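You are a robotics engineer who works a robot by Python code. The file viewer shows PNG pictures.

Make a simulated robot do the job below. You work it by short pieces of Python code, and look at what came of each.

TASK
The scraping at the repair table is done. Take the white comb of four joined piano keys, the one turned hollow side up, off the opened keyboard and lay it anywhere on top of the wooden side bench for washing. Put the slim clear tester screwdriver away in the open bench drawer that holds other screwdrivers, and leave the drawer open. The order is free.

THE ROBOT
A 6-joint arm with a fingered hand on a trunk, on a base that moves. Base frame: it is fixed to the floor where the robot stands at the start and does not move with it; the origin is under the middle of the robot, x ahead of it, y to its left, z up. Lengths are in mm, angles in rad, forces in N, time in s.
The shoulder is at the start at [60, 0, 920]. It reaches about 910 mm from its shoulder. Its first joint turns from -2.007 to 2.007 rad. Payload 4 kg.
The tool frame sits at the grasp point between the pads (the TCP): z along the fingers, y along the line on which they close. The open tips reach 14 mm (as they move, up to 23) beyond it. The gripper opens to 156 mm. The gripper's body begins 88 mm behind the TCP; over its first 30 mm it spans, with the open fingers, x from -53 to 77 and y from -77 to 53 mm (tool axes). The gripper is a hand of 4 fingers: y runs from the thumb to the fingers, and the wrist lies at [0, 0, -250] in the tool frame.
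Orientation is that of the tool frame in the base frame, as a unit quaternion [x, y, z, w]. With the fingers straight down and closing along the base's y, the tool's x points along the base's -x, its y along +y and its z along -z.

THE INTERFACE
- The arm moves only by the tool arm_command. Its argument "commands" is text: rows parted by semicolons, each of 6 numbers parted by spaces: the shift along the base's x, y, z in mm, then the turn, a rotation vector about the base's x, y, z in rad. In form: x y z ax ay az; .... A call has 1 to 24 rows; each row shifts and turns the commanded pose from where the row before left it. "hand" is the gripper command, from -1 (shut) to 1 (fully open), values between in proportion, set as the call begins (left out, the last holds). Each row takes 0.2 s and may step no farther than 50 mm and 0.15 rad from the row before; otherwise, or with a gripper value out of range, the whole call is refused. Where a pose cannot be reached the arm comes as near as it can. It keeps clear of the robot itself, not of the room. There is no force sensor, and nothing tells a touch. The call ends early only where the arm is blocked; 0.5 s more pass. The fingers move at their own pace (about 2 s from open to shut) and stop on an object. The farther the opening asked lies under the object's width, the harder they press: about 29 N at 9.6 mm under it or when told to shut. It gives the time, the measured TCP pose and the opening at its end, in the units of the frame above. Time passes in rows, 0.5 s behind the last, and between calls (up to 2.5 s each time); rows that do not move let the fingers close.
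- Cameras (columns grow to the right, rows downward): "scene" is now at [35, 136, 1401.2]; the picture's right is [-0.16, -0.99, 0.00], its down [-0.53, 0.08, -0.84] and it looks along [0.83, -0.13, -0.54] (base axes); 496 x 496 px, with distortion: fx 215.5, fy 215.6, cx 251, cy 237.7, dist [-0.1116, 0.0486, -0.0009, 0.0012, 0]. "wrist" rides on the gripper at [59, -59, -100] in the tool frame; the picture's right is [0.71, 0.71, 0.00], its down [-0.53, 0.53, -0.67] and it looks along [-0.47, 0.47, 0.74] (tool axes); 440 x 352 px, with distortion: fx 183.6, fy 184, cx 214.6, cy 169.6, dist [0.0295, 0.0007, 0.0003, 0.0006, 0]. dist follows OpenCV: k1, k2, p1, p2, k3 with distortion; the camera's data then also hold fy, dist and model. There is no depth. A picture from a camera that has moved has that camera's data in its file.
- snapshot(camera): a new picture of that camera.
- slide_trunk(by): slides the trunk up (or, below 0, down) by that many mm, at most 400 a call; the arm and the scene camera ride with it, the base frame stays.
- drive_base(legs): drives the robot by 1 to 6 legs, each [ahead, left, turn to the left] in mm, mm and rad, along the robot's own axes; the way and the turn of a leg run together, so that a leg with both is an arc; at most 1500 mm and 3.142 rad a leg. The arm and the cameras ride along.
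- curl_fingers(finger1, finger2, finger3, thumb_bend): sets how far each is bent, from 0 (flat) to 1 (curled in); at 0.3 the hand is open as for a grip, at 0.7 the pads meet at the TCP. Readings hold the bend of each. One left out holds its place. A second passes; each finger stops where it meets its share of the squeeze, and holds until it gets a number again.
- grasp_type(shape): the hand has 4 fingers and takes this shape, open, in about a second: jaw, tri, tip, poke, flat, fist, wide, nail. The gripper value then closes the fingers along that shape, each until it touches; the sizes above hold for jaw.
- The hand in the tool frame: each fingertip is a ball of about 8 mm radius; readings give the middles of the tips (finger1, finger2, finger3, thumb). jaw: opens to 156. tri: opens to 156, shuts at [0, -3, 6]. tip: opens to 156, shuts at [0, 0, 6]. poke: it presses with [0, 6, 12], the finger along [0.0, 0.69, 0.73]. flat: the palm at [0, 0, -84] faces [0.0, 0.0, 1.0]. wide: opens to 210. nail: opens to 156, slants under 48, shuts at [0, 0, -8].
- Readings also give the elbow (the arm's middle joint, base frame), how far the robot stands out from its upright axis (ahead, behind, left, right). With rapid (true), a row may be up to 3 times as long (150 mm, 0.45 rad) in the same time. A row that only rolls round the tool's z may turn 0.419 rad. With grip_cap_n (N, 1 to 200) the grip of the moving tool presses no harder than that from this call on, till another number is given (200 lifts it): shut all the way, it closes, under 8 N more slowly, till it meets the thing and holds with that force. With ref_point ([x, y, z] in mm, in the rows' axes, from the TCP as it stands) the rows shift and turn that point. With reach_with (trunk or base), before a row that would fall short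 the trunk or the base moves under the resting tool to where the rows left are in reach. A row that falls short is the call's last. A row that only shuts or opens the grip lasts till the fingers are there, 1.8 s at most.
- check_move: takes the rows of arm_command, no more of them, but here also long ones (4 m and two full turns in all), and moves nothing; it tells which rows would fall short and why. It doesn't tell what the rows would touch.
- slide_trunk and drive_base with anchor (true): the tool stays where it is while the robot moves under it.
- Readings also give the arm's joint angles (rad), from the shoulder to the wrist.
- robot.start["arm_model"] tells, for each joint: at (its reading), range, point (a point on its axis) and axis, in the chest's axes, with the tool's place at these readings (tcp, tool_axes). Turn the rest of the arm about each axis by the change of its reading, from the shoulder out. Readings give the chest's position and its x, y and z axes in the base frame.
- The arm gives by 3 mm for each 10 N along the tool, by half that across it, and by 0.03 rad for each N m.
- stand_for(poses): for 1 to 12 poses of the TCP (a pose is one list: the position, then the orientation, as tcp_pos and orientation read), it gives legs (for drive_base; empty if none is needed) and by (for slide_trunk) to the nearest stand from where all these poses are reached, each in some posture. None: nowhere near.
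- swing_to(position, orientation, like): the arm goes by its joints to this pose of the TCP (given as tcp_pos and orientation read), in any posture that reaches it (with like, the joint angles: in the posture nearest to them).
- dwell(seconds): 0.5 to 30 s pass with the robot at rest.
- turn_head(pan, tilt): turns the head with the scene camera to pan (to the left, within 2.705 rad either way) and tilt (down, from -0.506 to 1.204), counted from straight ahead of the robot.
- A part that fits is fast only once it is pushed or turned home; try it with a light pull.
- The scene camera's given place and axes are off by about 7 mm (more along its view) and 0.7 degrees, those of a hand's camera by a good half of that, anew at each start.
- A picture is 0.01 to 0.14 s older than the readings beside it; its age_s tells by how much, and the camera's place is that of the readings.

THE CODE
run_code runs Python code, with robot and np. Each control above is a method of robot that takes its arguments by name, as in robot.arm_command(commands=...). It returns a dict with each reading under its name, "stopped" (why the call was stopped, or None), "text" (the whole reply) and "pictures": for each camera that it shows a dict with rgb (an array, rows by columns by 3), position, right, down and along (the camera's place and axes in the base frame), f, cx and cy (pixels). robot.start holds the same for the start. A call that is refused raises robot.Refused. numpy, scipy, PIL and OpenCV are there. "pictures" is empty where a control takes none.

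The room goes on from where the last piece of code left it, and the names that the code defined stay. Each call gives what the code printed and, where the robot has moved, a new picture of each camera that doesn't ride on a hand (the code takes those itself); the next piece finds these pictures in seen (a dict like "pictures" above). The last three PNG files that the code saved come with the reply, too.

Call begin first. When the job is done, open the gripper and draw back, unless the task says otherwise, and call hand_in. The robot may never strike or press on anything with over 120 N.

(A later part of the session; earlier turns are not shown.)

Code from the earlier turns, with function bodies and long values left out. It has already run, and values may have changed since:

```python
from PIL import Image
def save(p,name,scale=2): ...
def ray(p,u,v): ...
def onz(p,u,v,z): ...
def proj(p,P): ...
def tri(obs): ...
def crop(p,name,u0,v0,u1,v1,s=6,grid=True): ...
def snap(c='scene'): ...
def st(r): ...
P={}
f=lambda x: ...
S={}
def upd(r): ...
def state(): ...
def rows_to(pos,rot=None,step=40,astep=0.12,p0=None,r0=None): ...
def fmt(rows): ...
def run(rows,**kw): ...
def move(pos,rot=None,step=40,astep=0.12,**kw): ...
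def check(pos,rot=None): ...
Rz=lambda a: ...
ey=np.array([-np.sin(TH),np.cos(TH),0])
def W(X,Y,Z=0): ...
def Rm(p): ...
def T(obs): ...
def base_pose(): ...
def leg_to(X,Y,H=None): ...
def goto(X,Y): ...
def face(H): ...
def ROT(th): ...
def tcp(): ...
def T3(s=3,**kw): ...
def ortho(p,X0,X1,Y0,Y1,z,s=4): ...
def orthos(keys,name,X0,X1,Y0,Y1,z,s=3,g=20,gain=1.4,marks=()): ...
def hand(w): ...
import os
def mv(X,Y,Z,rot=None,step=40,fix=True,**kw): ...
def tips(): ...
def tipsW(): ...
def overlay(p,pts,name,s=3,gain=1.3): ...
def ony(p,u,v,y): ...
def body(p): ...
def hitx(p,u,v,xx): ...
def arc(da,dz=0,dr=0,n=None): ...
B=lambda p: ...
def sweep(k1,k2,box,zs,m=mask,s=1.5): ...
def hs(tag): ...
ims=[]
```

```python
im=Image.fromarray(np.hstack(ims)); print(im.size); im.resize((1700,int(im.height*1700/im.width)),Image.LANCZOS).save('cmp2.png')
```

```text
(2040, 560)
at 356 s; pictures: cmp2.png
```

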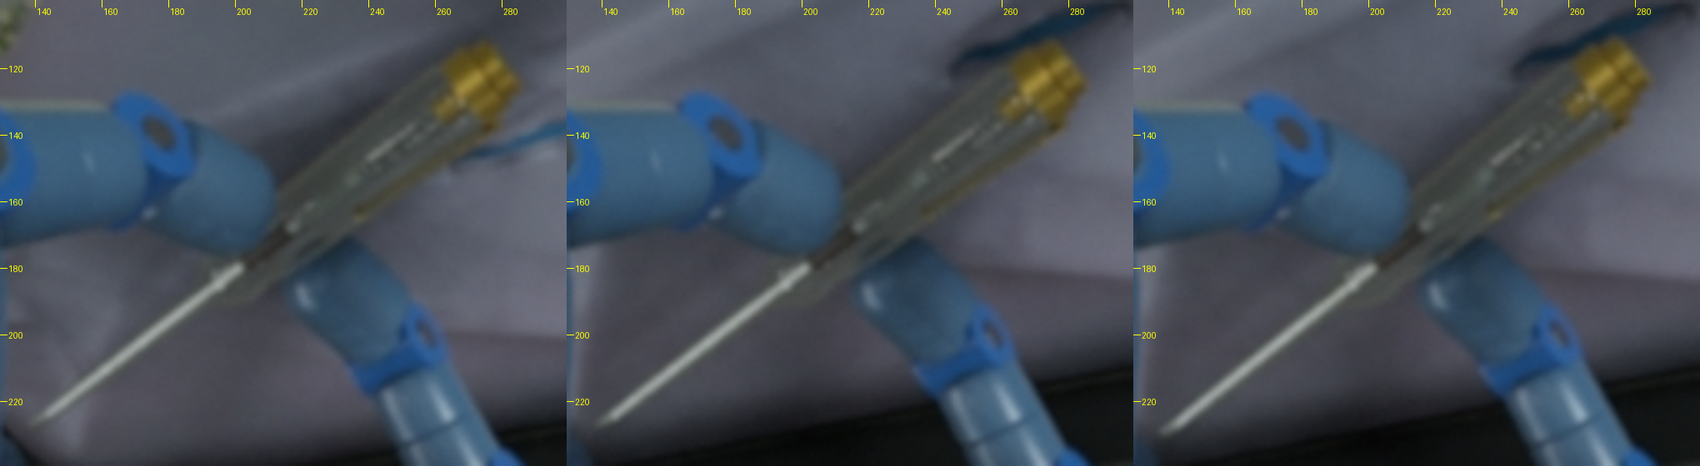

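```python
state()
run([np.array([0,0,8,0,0,0])]*3)
r=move(W(1010,790,960),ROT(-np.pi/2),step=22,astep=0.06); hs('up')
P['t13']=snap('wrist')
goto(220,815); hs('1')
goto(220,-20); hs('2'); P['t14']=snap('wrist')
goto(220,-800); hs('3')
goto(460,-820); hs('4'); state(); print(tcp())
P['t15']=snap('wrist'); save(P['t15'],'w9.png',3)
ims=[]
for k in('t13','t14','t15'):
    crop(P[k],'t.png',130,100,300,240,3); ims.append(np.array(Image.open('t.png')))
os.remove('t.png'); Image.fromarray(np.hstack(ims)).save('cmp.png')
r=robot.turn_head(pan=-0.15,tilt=0.85)
```

```text
up 91.5 [[106.5, 0.2, -4.4], [-0.3, 13.1, -9.4], [-113.4, 0.2, -11.6], [0.3, -13.3, -8.3]] [0.13, 0.73, 0.06, 0.61]
None ([217.0, 809.2], -0.004)
1 91.5 [[106.5, 0.2, -4.4], [-0.3, 13.1, -9.4], [-113.4, 0.2, -11.6], [0.3, -13.3, -8.3]] [0.13, 0.73, 0.06, 0.61]
None ([220.5, -14.6], -0.011)
2 91.5 [[106.5, 0.2, -4.4], [-0.3, 13.1, -9.4], [-113.4, 0.2, -11.6], [0.3, -13.3, -8.3]] [0.13, 0.73, 0.06, 0.61]
None ([222.1, -795.1], -0.006)
3 91.5 [[106.5, 0.2, -4.4], [-0.3, 13.1, -9.4], [-113.4, 0.2, -11.6], [0.3, -13.3, -8.3]] [0.13, 0.73, 0.06, 0.61]
None ([457.9, -821.0], -0.011)
4 91.5 [[106.5, 0.2, -4.4], [-0.3, 13.1, -9.4], [-113.4, 0.2, -11.6], [0.3, -13.3, -8.3]] [0.13, 0.73, 0.06, 0.61]
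[934.1, -847.3, 960.7]
at 391 s; pictures: scene, w9.png, cmp.png
```

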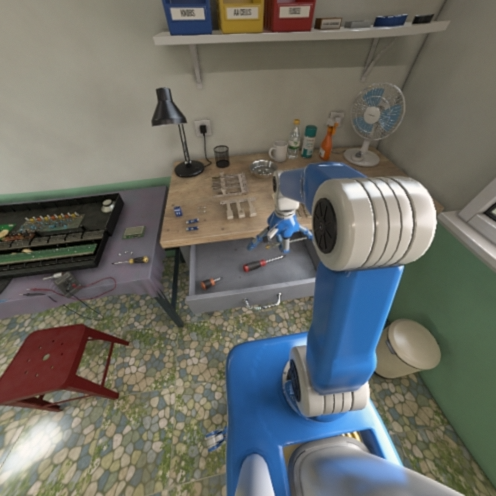

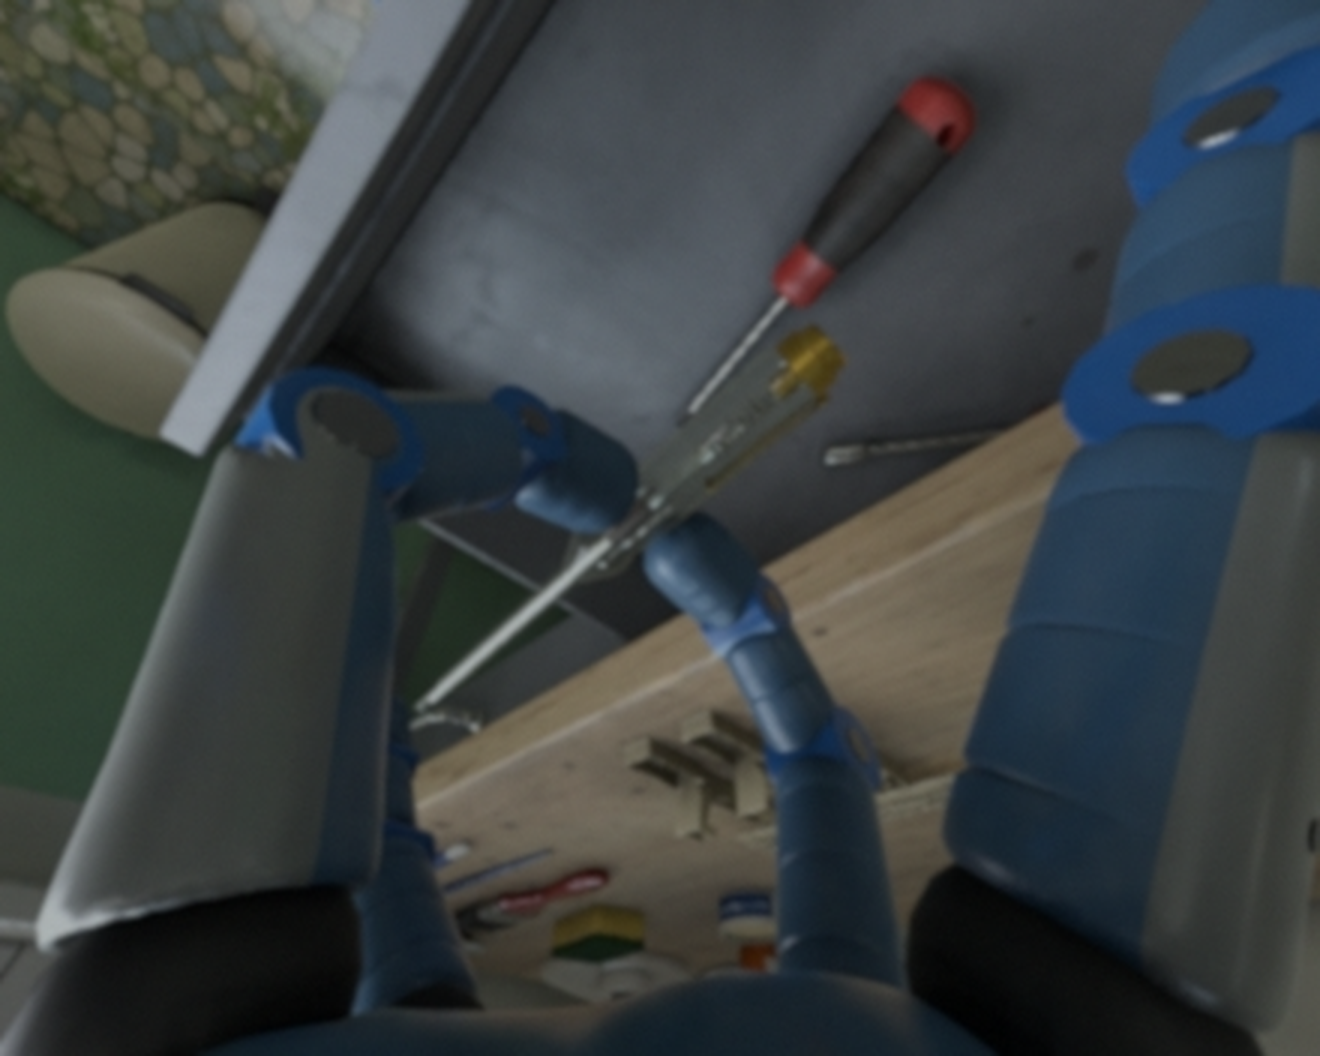

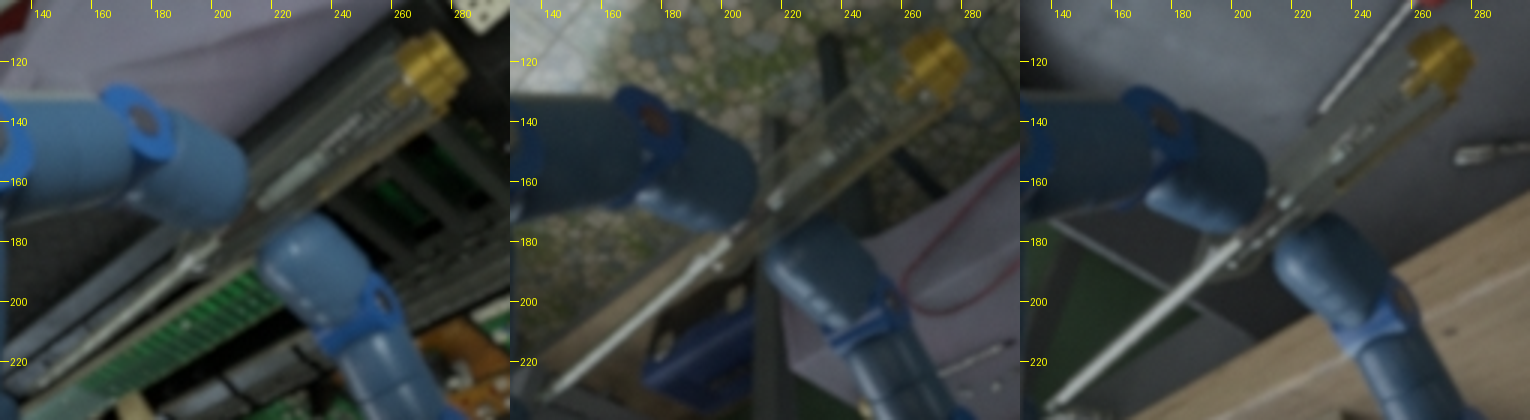

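```python
p=P['t15']
print('spot2',Rm(onz(p,1085/3,259/3,751)),'panel in',Rm(onz(p,345/3,210/3,862)),'edge',Rm(onz(p,800/3,615/3,903)),'mark',Rm(onz(p,821/3,631/3,903)))
mv(950,-850,900,ROT(-np.pi/2),step=15,fix=False)
mv(950,-850,780,ROT(-np.pi/2),step=15); hs(''); print(tips())
P['t16']=snap('wrist'); save(P['t16'],'w9.png',3)
p=snap(); crop(p,'c0.png',200,200,360,330,6)
```

```text
spot2 [1108.9 -697.   751. ] panel in [ 841.  -894.8  862. ] edge [1073.9 -885.3  903. ] mark [1091.3 -885.2  903. ]
tcp [949.9, -851.8, 901.3] w 91.5
tcp [949.9, -849.0, 780.1] w 91.5
 91.5 [[106.5, 0.2, -4.4], [-0.3, 13.1, -9.4], [-113.4, 0.2, -11.6], [0.3, -13.3, -8.3]] [0.13, 0.73, 0.06, 0.61]
[[950.2, -742.5, 784.9], [963.0, -849.4, 789.5], [949.9, -962.4, 791.3], [936.6, -848.7, 788.4]]
at 398 s; pictures: scene, w9.png, c0.png
```

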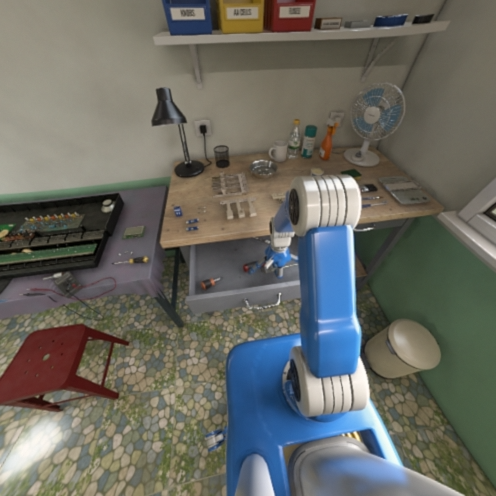

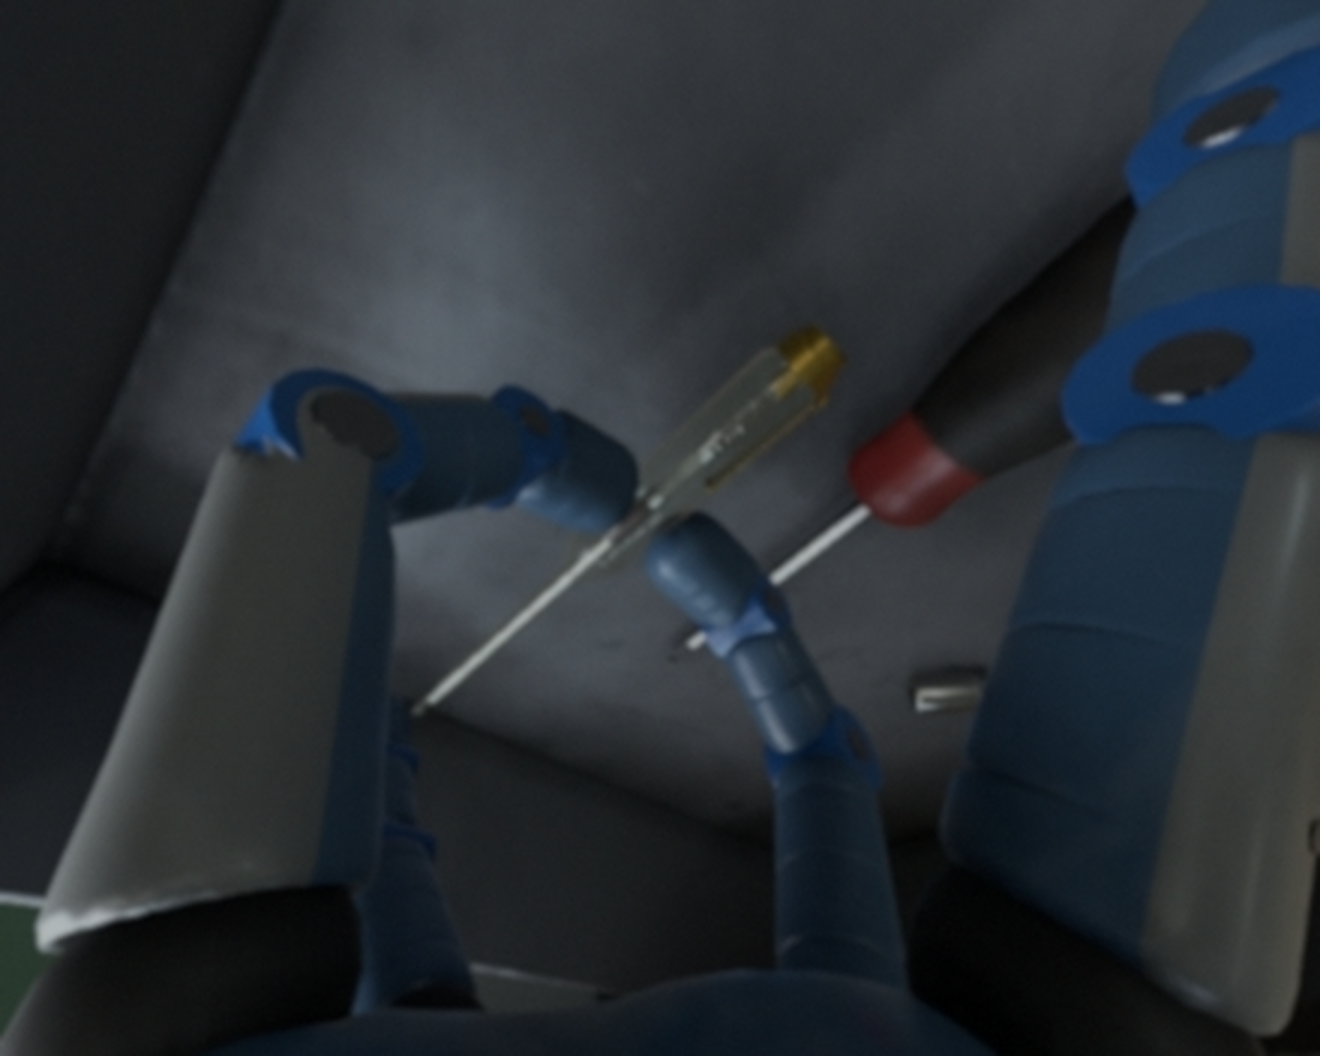

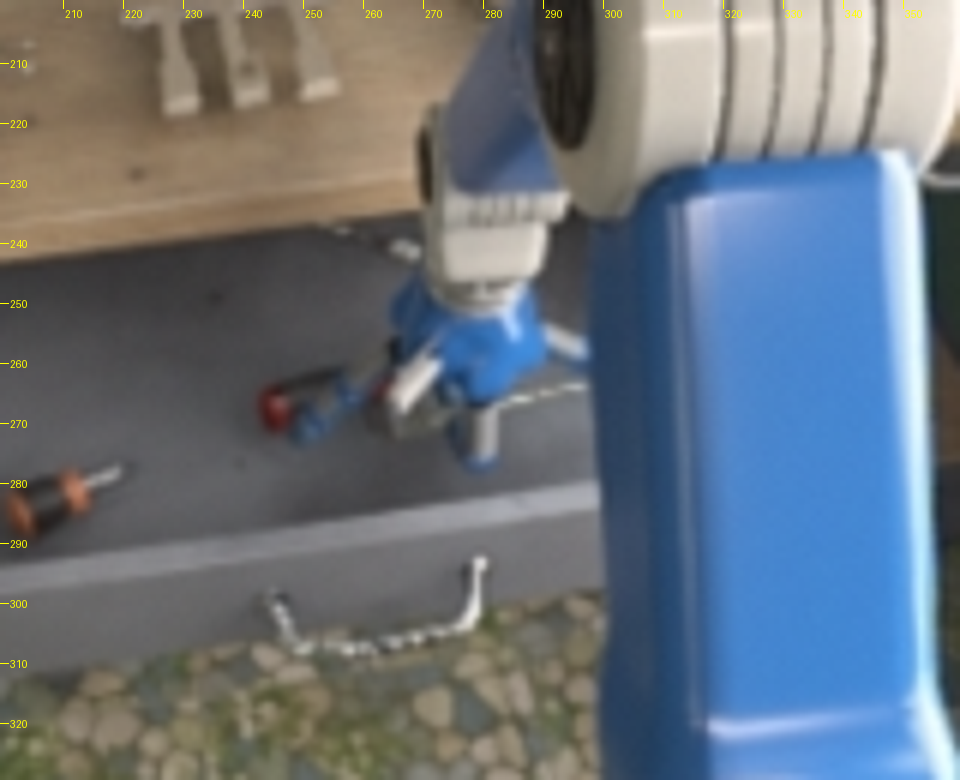

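```python
mv(947,-850,760,ROT(-np.pi/2),step=6)
run([np.array([0,0,-2,0,0,0])]*3); state(); print(tcp()); hs('down')
P['t17']=snap('wrist'); save(P['t17'],'w7.png',2)
run([np.zeros(6)]*4,hand=hand(30)); state(); hs('open')
P['t18']=snap('wrist'); save(P['t18'],'w8.png',2)
run([np.array([0,0,5,0,0,0])]*4+[np.array([0,0,12,0,0,0])]*5); state(); print(tcp())
P['t19']=snap('wrist'); save(P['t19'],'w9.png',3)
```

```text
tcp [946.2, -850.4, 760.5] w 91.5
[947.8, -850.1, 752.3]
down 91.5 [[106.5, 0.2, -4.4], [-0.3, 13.1, -9.4], [-113.4, 0.2, -11.6], [0.3, -13.3, -8.3]] [0.13, 0.73, 0.06, 0.61]
open 29.3 [[114.0, 0.6, -11.8], [0.2, 23.1, -8.1], [-114.7, 0.1, -11.4], [0.1, -23.4, -8.5]] [0.03, 0.68, 0.0, 0.56]
[948.1, -850.0, 834.5]
at 408 s; pictures: scene, w7.png, w8.png, w9.png
```

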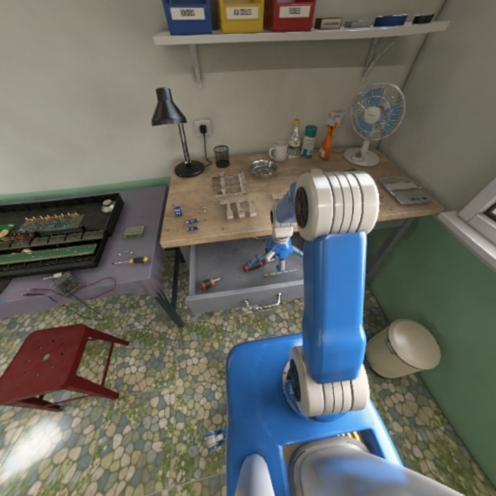

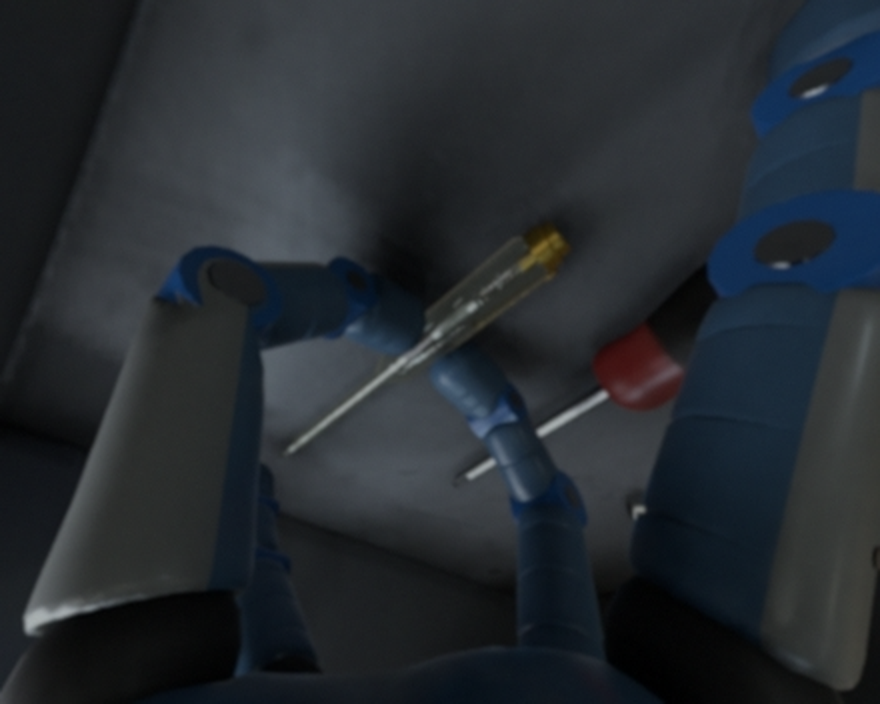

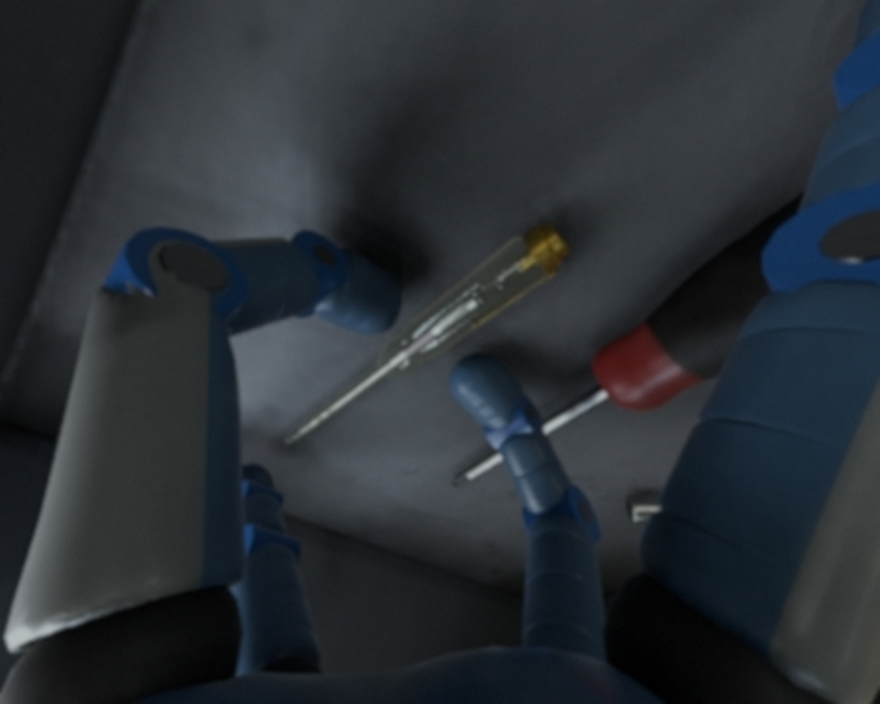

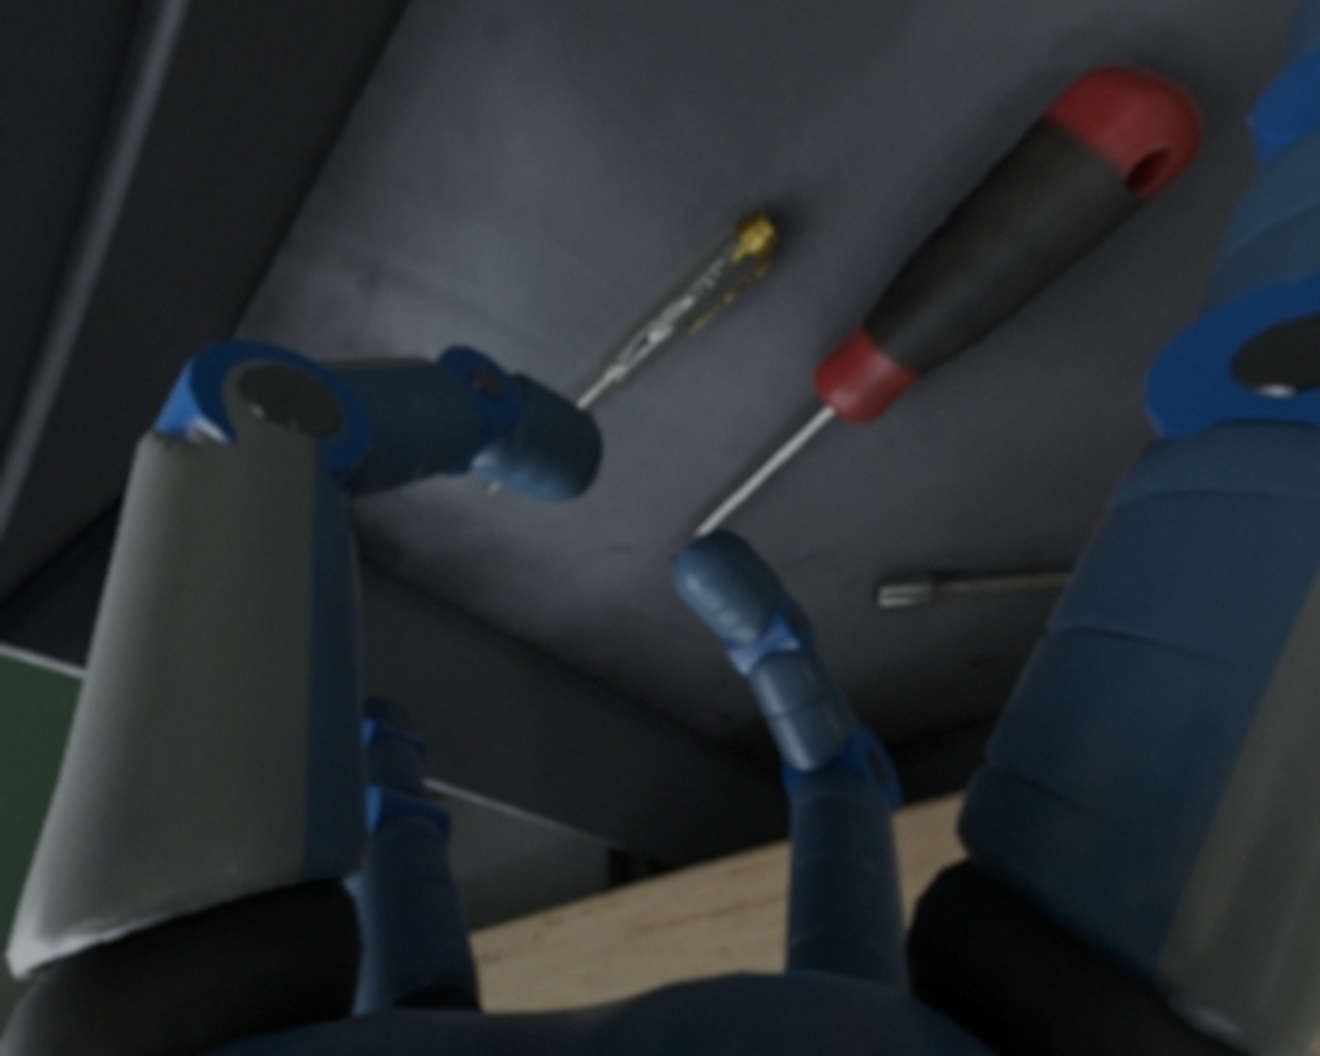

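```python
mv(948,-850,1000,ROT(-np.pi/2),step=25,fix=False)
mv(880,-800,1020,ROT(-np.pi/2+0.8),step=25,fix=False,hand=1); state(); state()
P['z1']=snap('wrist'); save(P['z1'],'w9.png',2)
print('spot',Rm(onz(P['x1'],737/3,336/3,751)))
goto(260,-700)
arc(-0.9,dz=80,dr=-20)
r=robot.turn_head(pan=0.15,tilt=0.6); P['z2']=snap(); save(P['z2'],'a1.png')
orthos(['e1','z2'],'o.png',750,1800,-1800,-350,903,s=0.62,g=100,gain=1.1)
print(S['gripper_width'])
```

```text
tcp [947.6, -851.2, 998.4] w 29.3
tcp [880.8, -798.7, 1020.6] w 153.5
spot [ 956.5 -698.4  751. ]
None ([254.5, -696.9], -0.005)
[545.0, -953.5, 1100.9] [0.834, -0.134, 0.0, 1.92, 0.0, 1.36, -0.742]
153.5
at 422 s; pictures: scene, w9.png, a1.png, o.png
```

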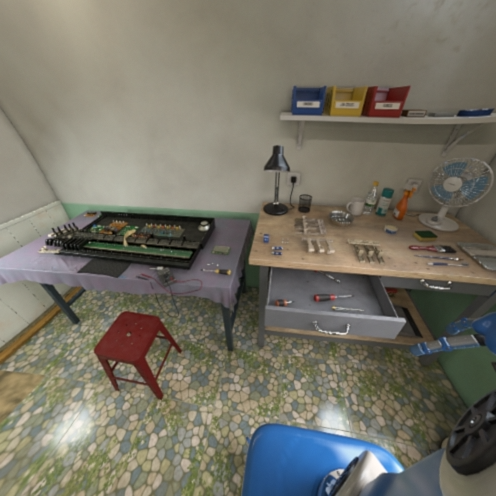

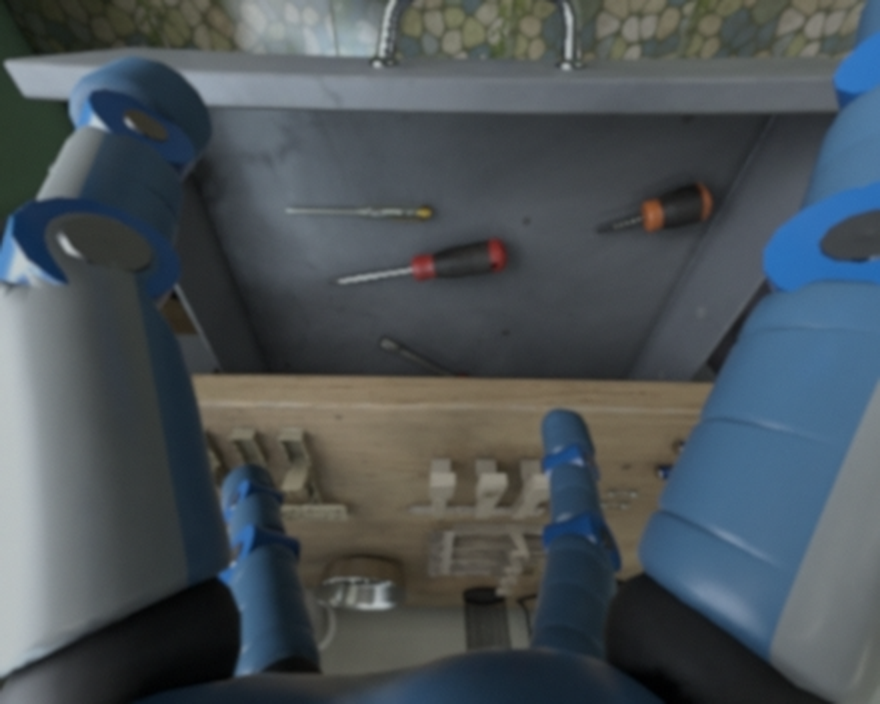

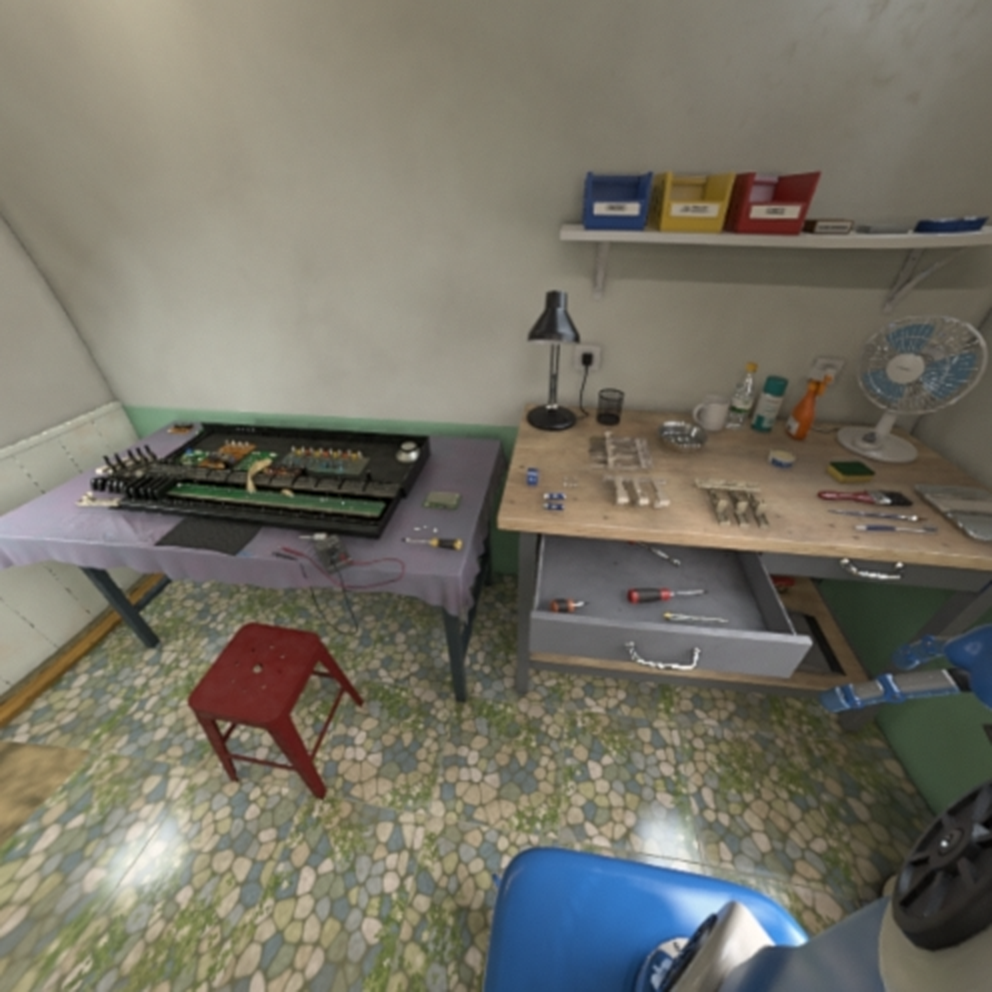

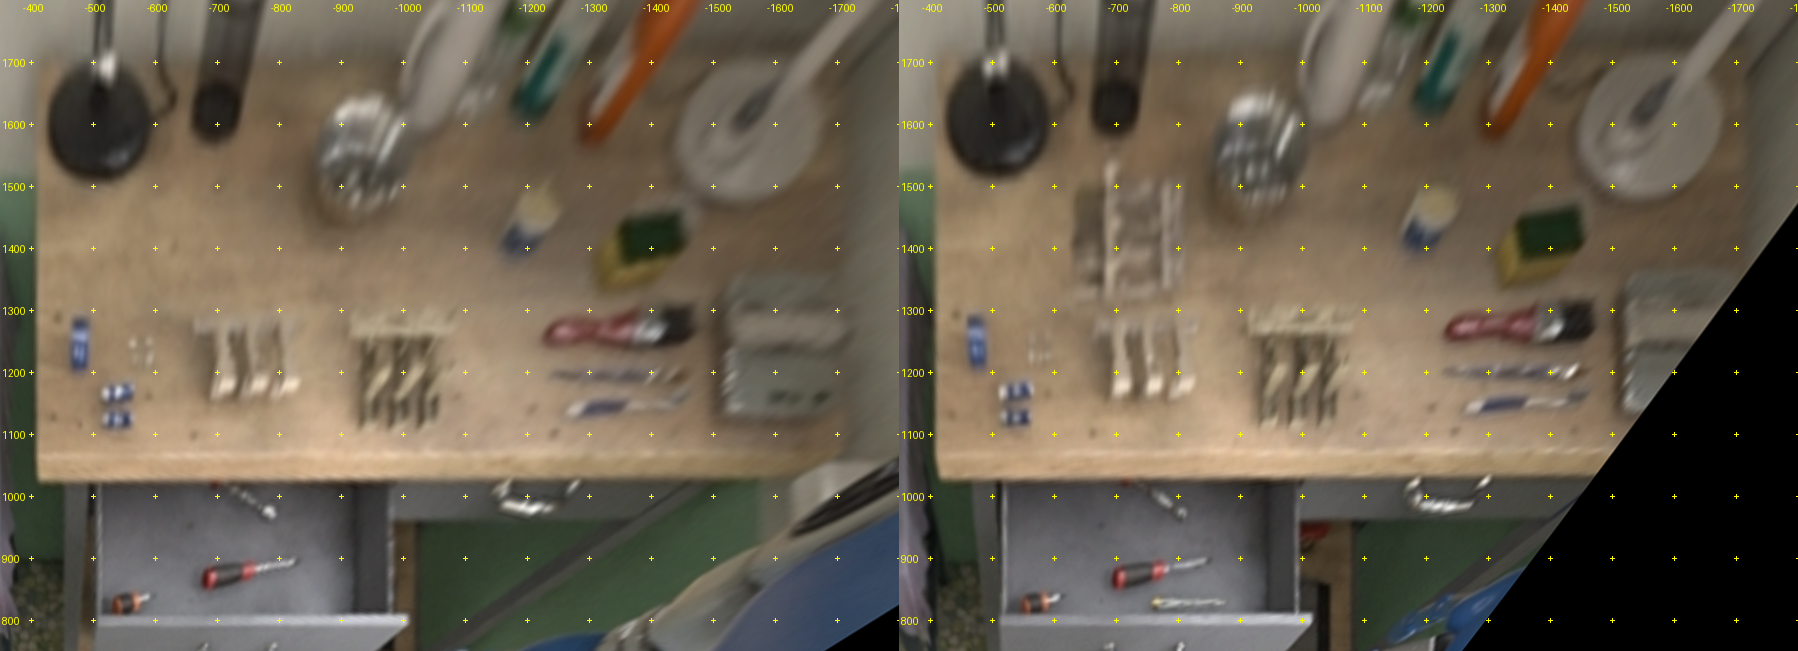

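Request:
hand_in()

```text
Handed in.
```

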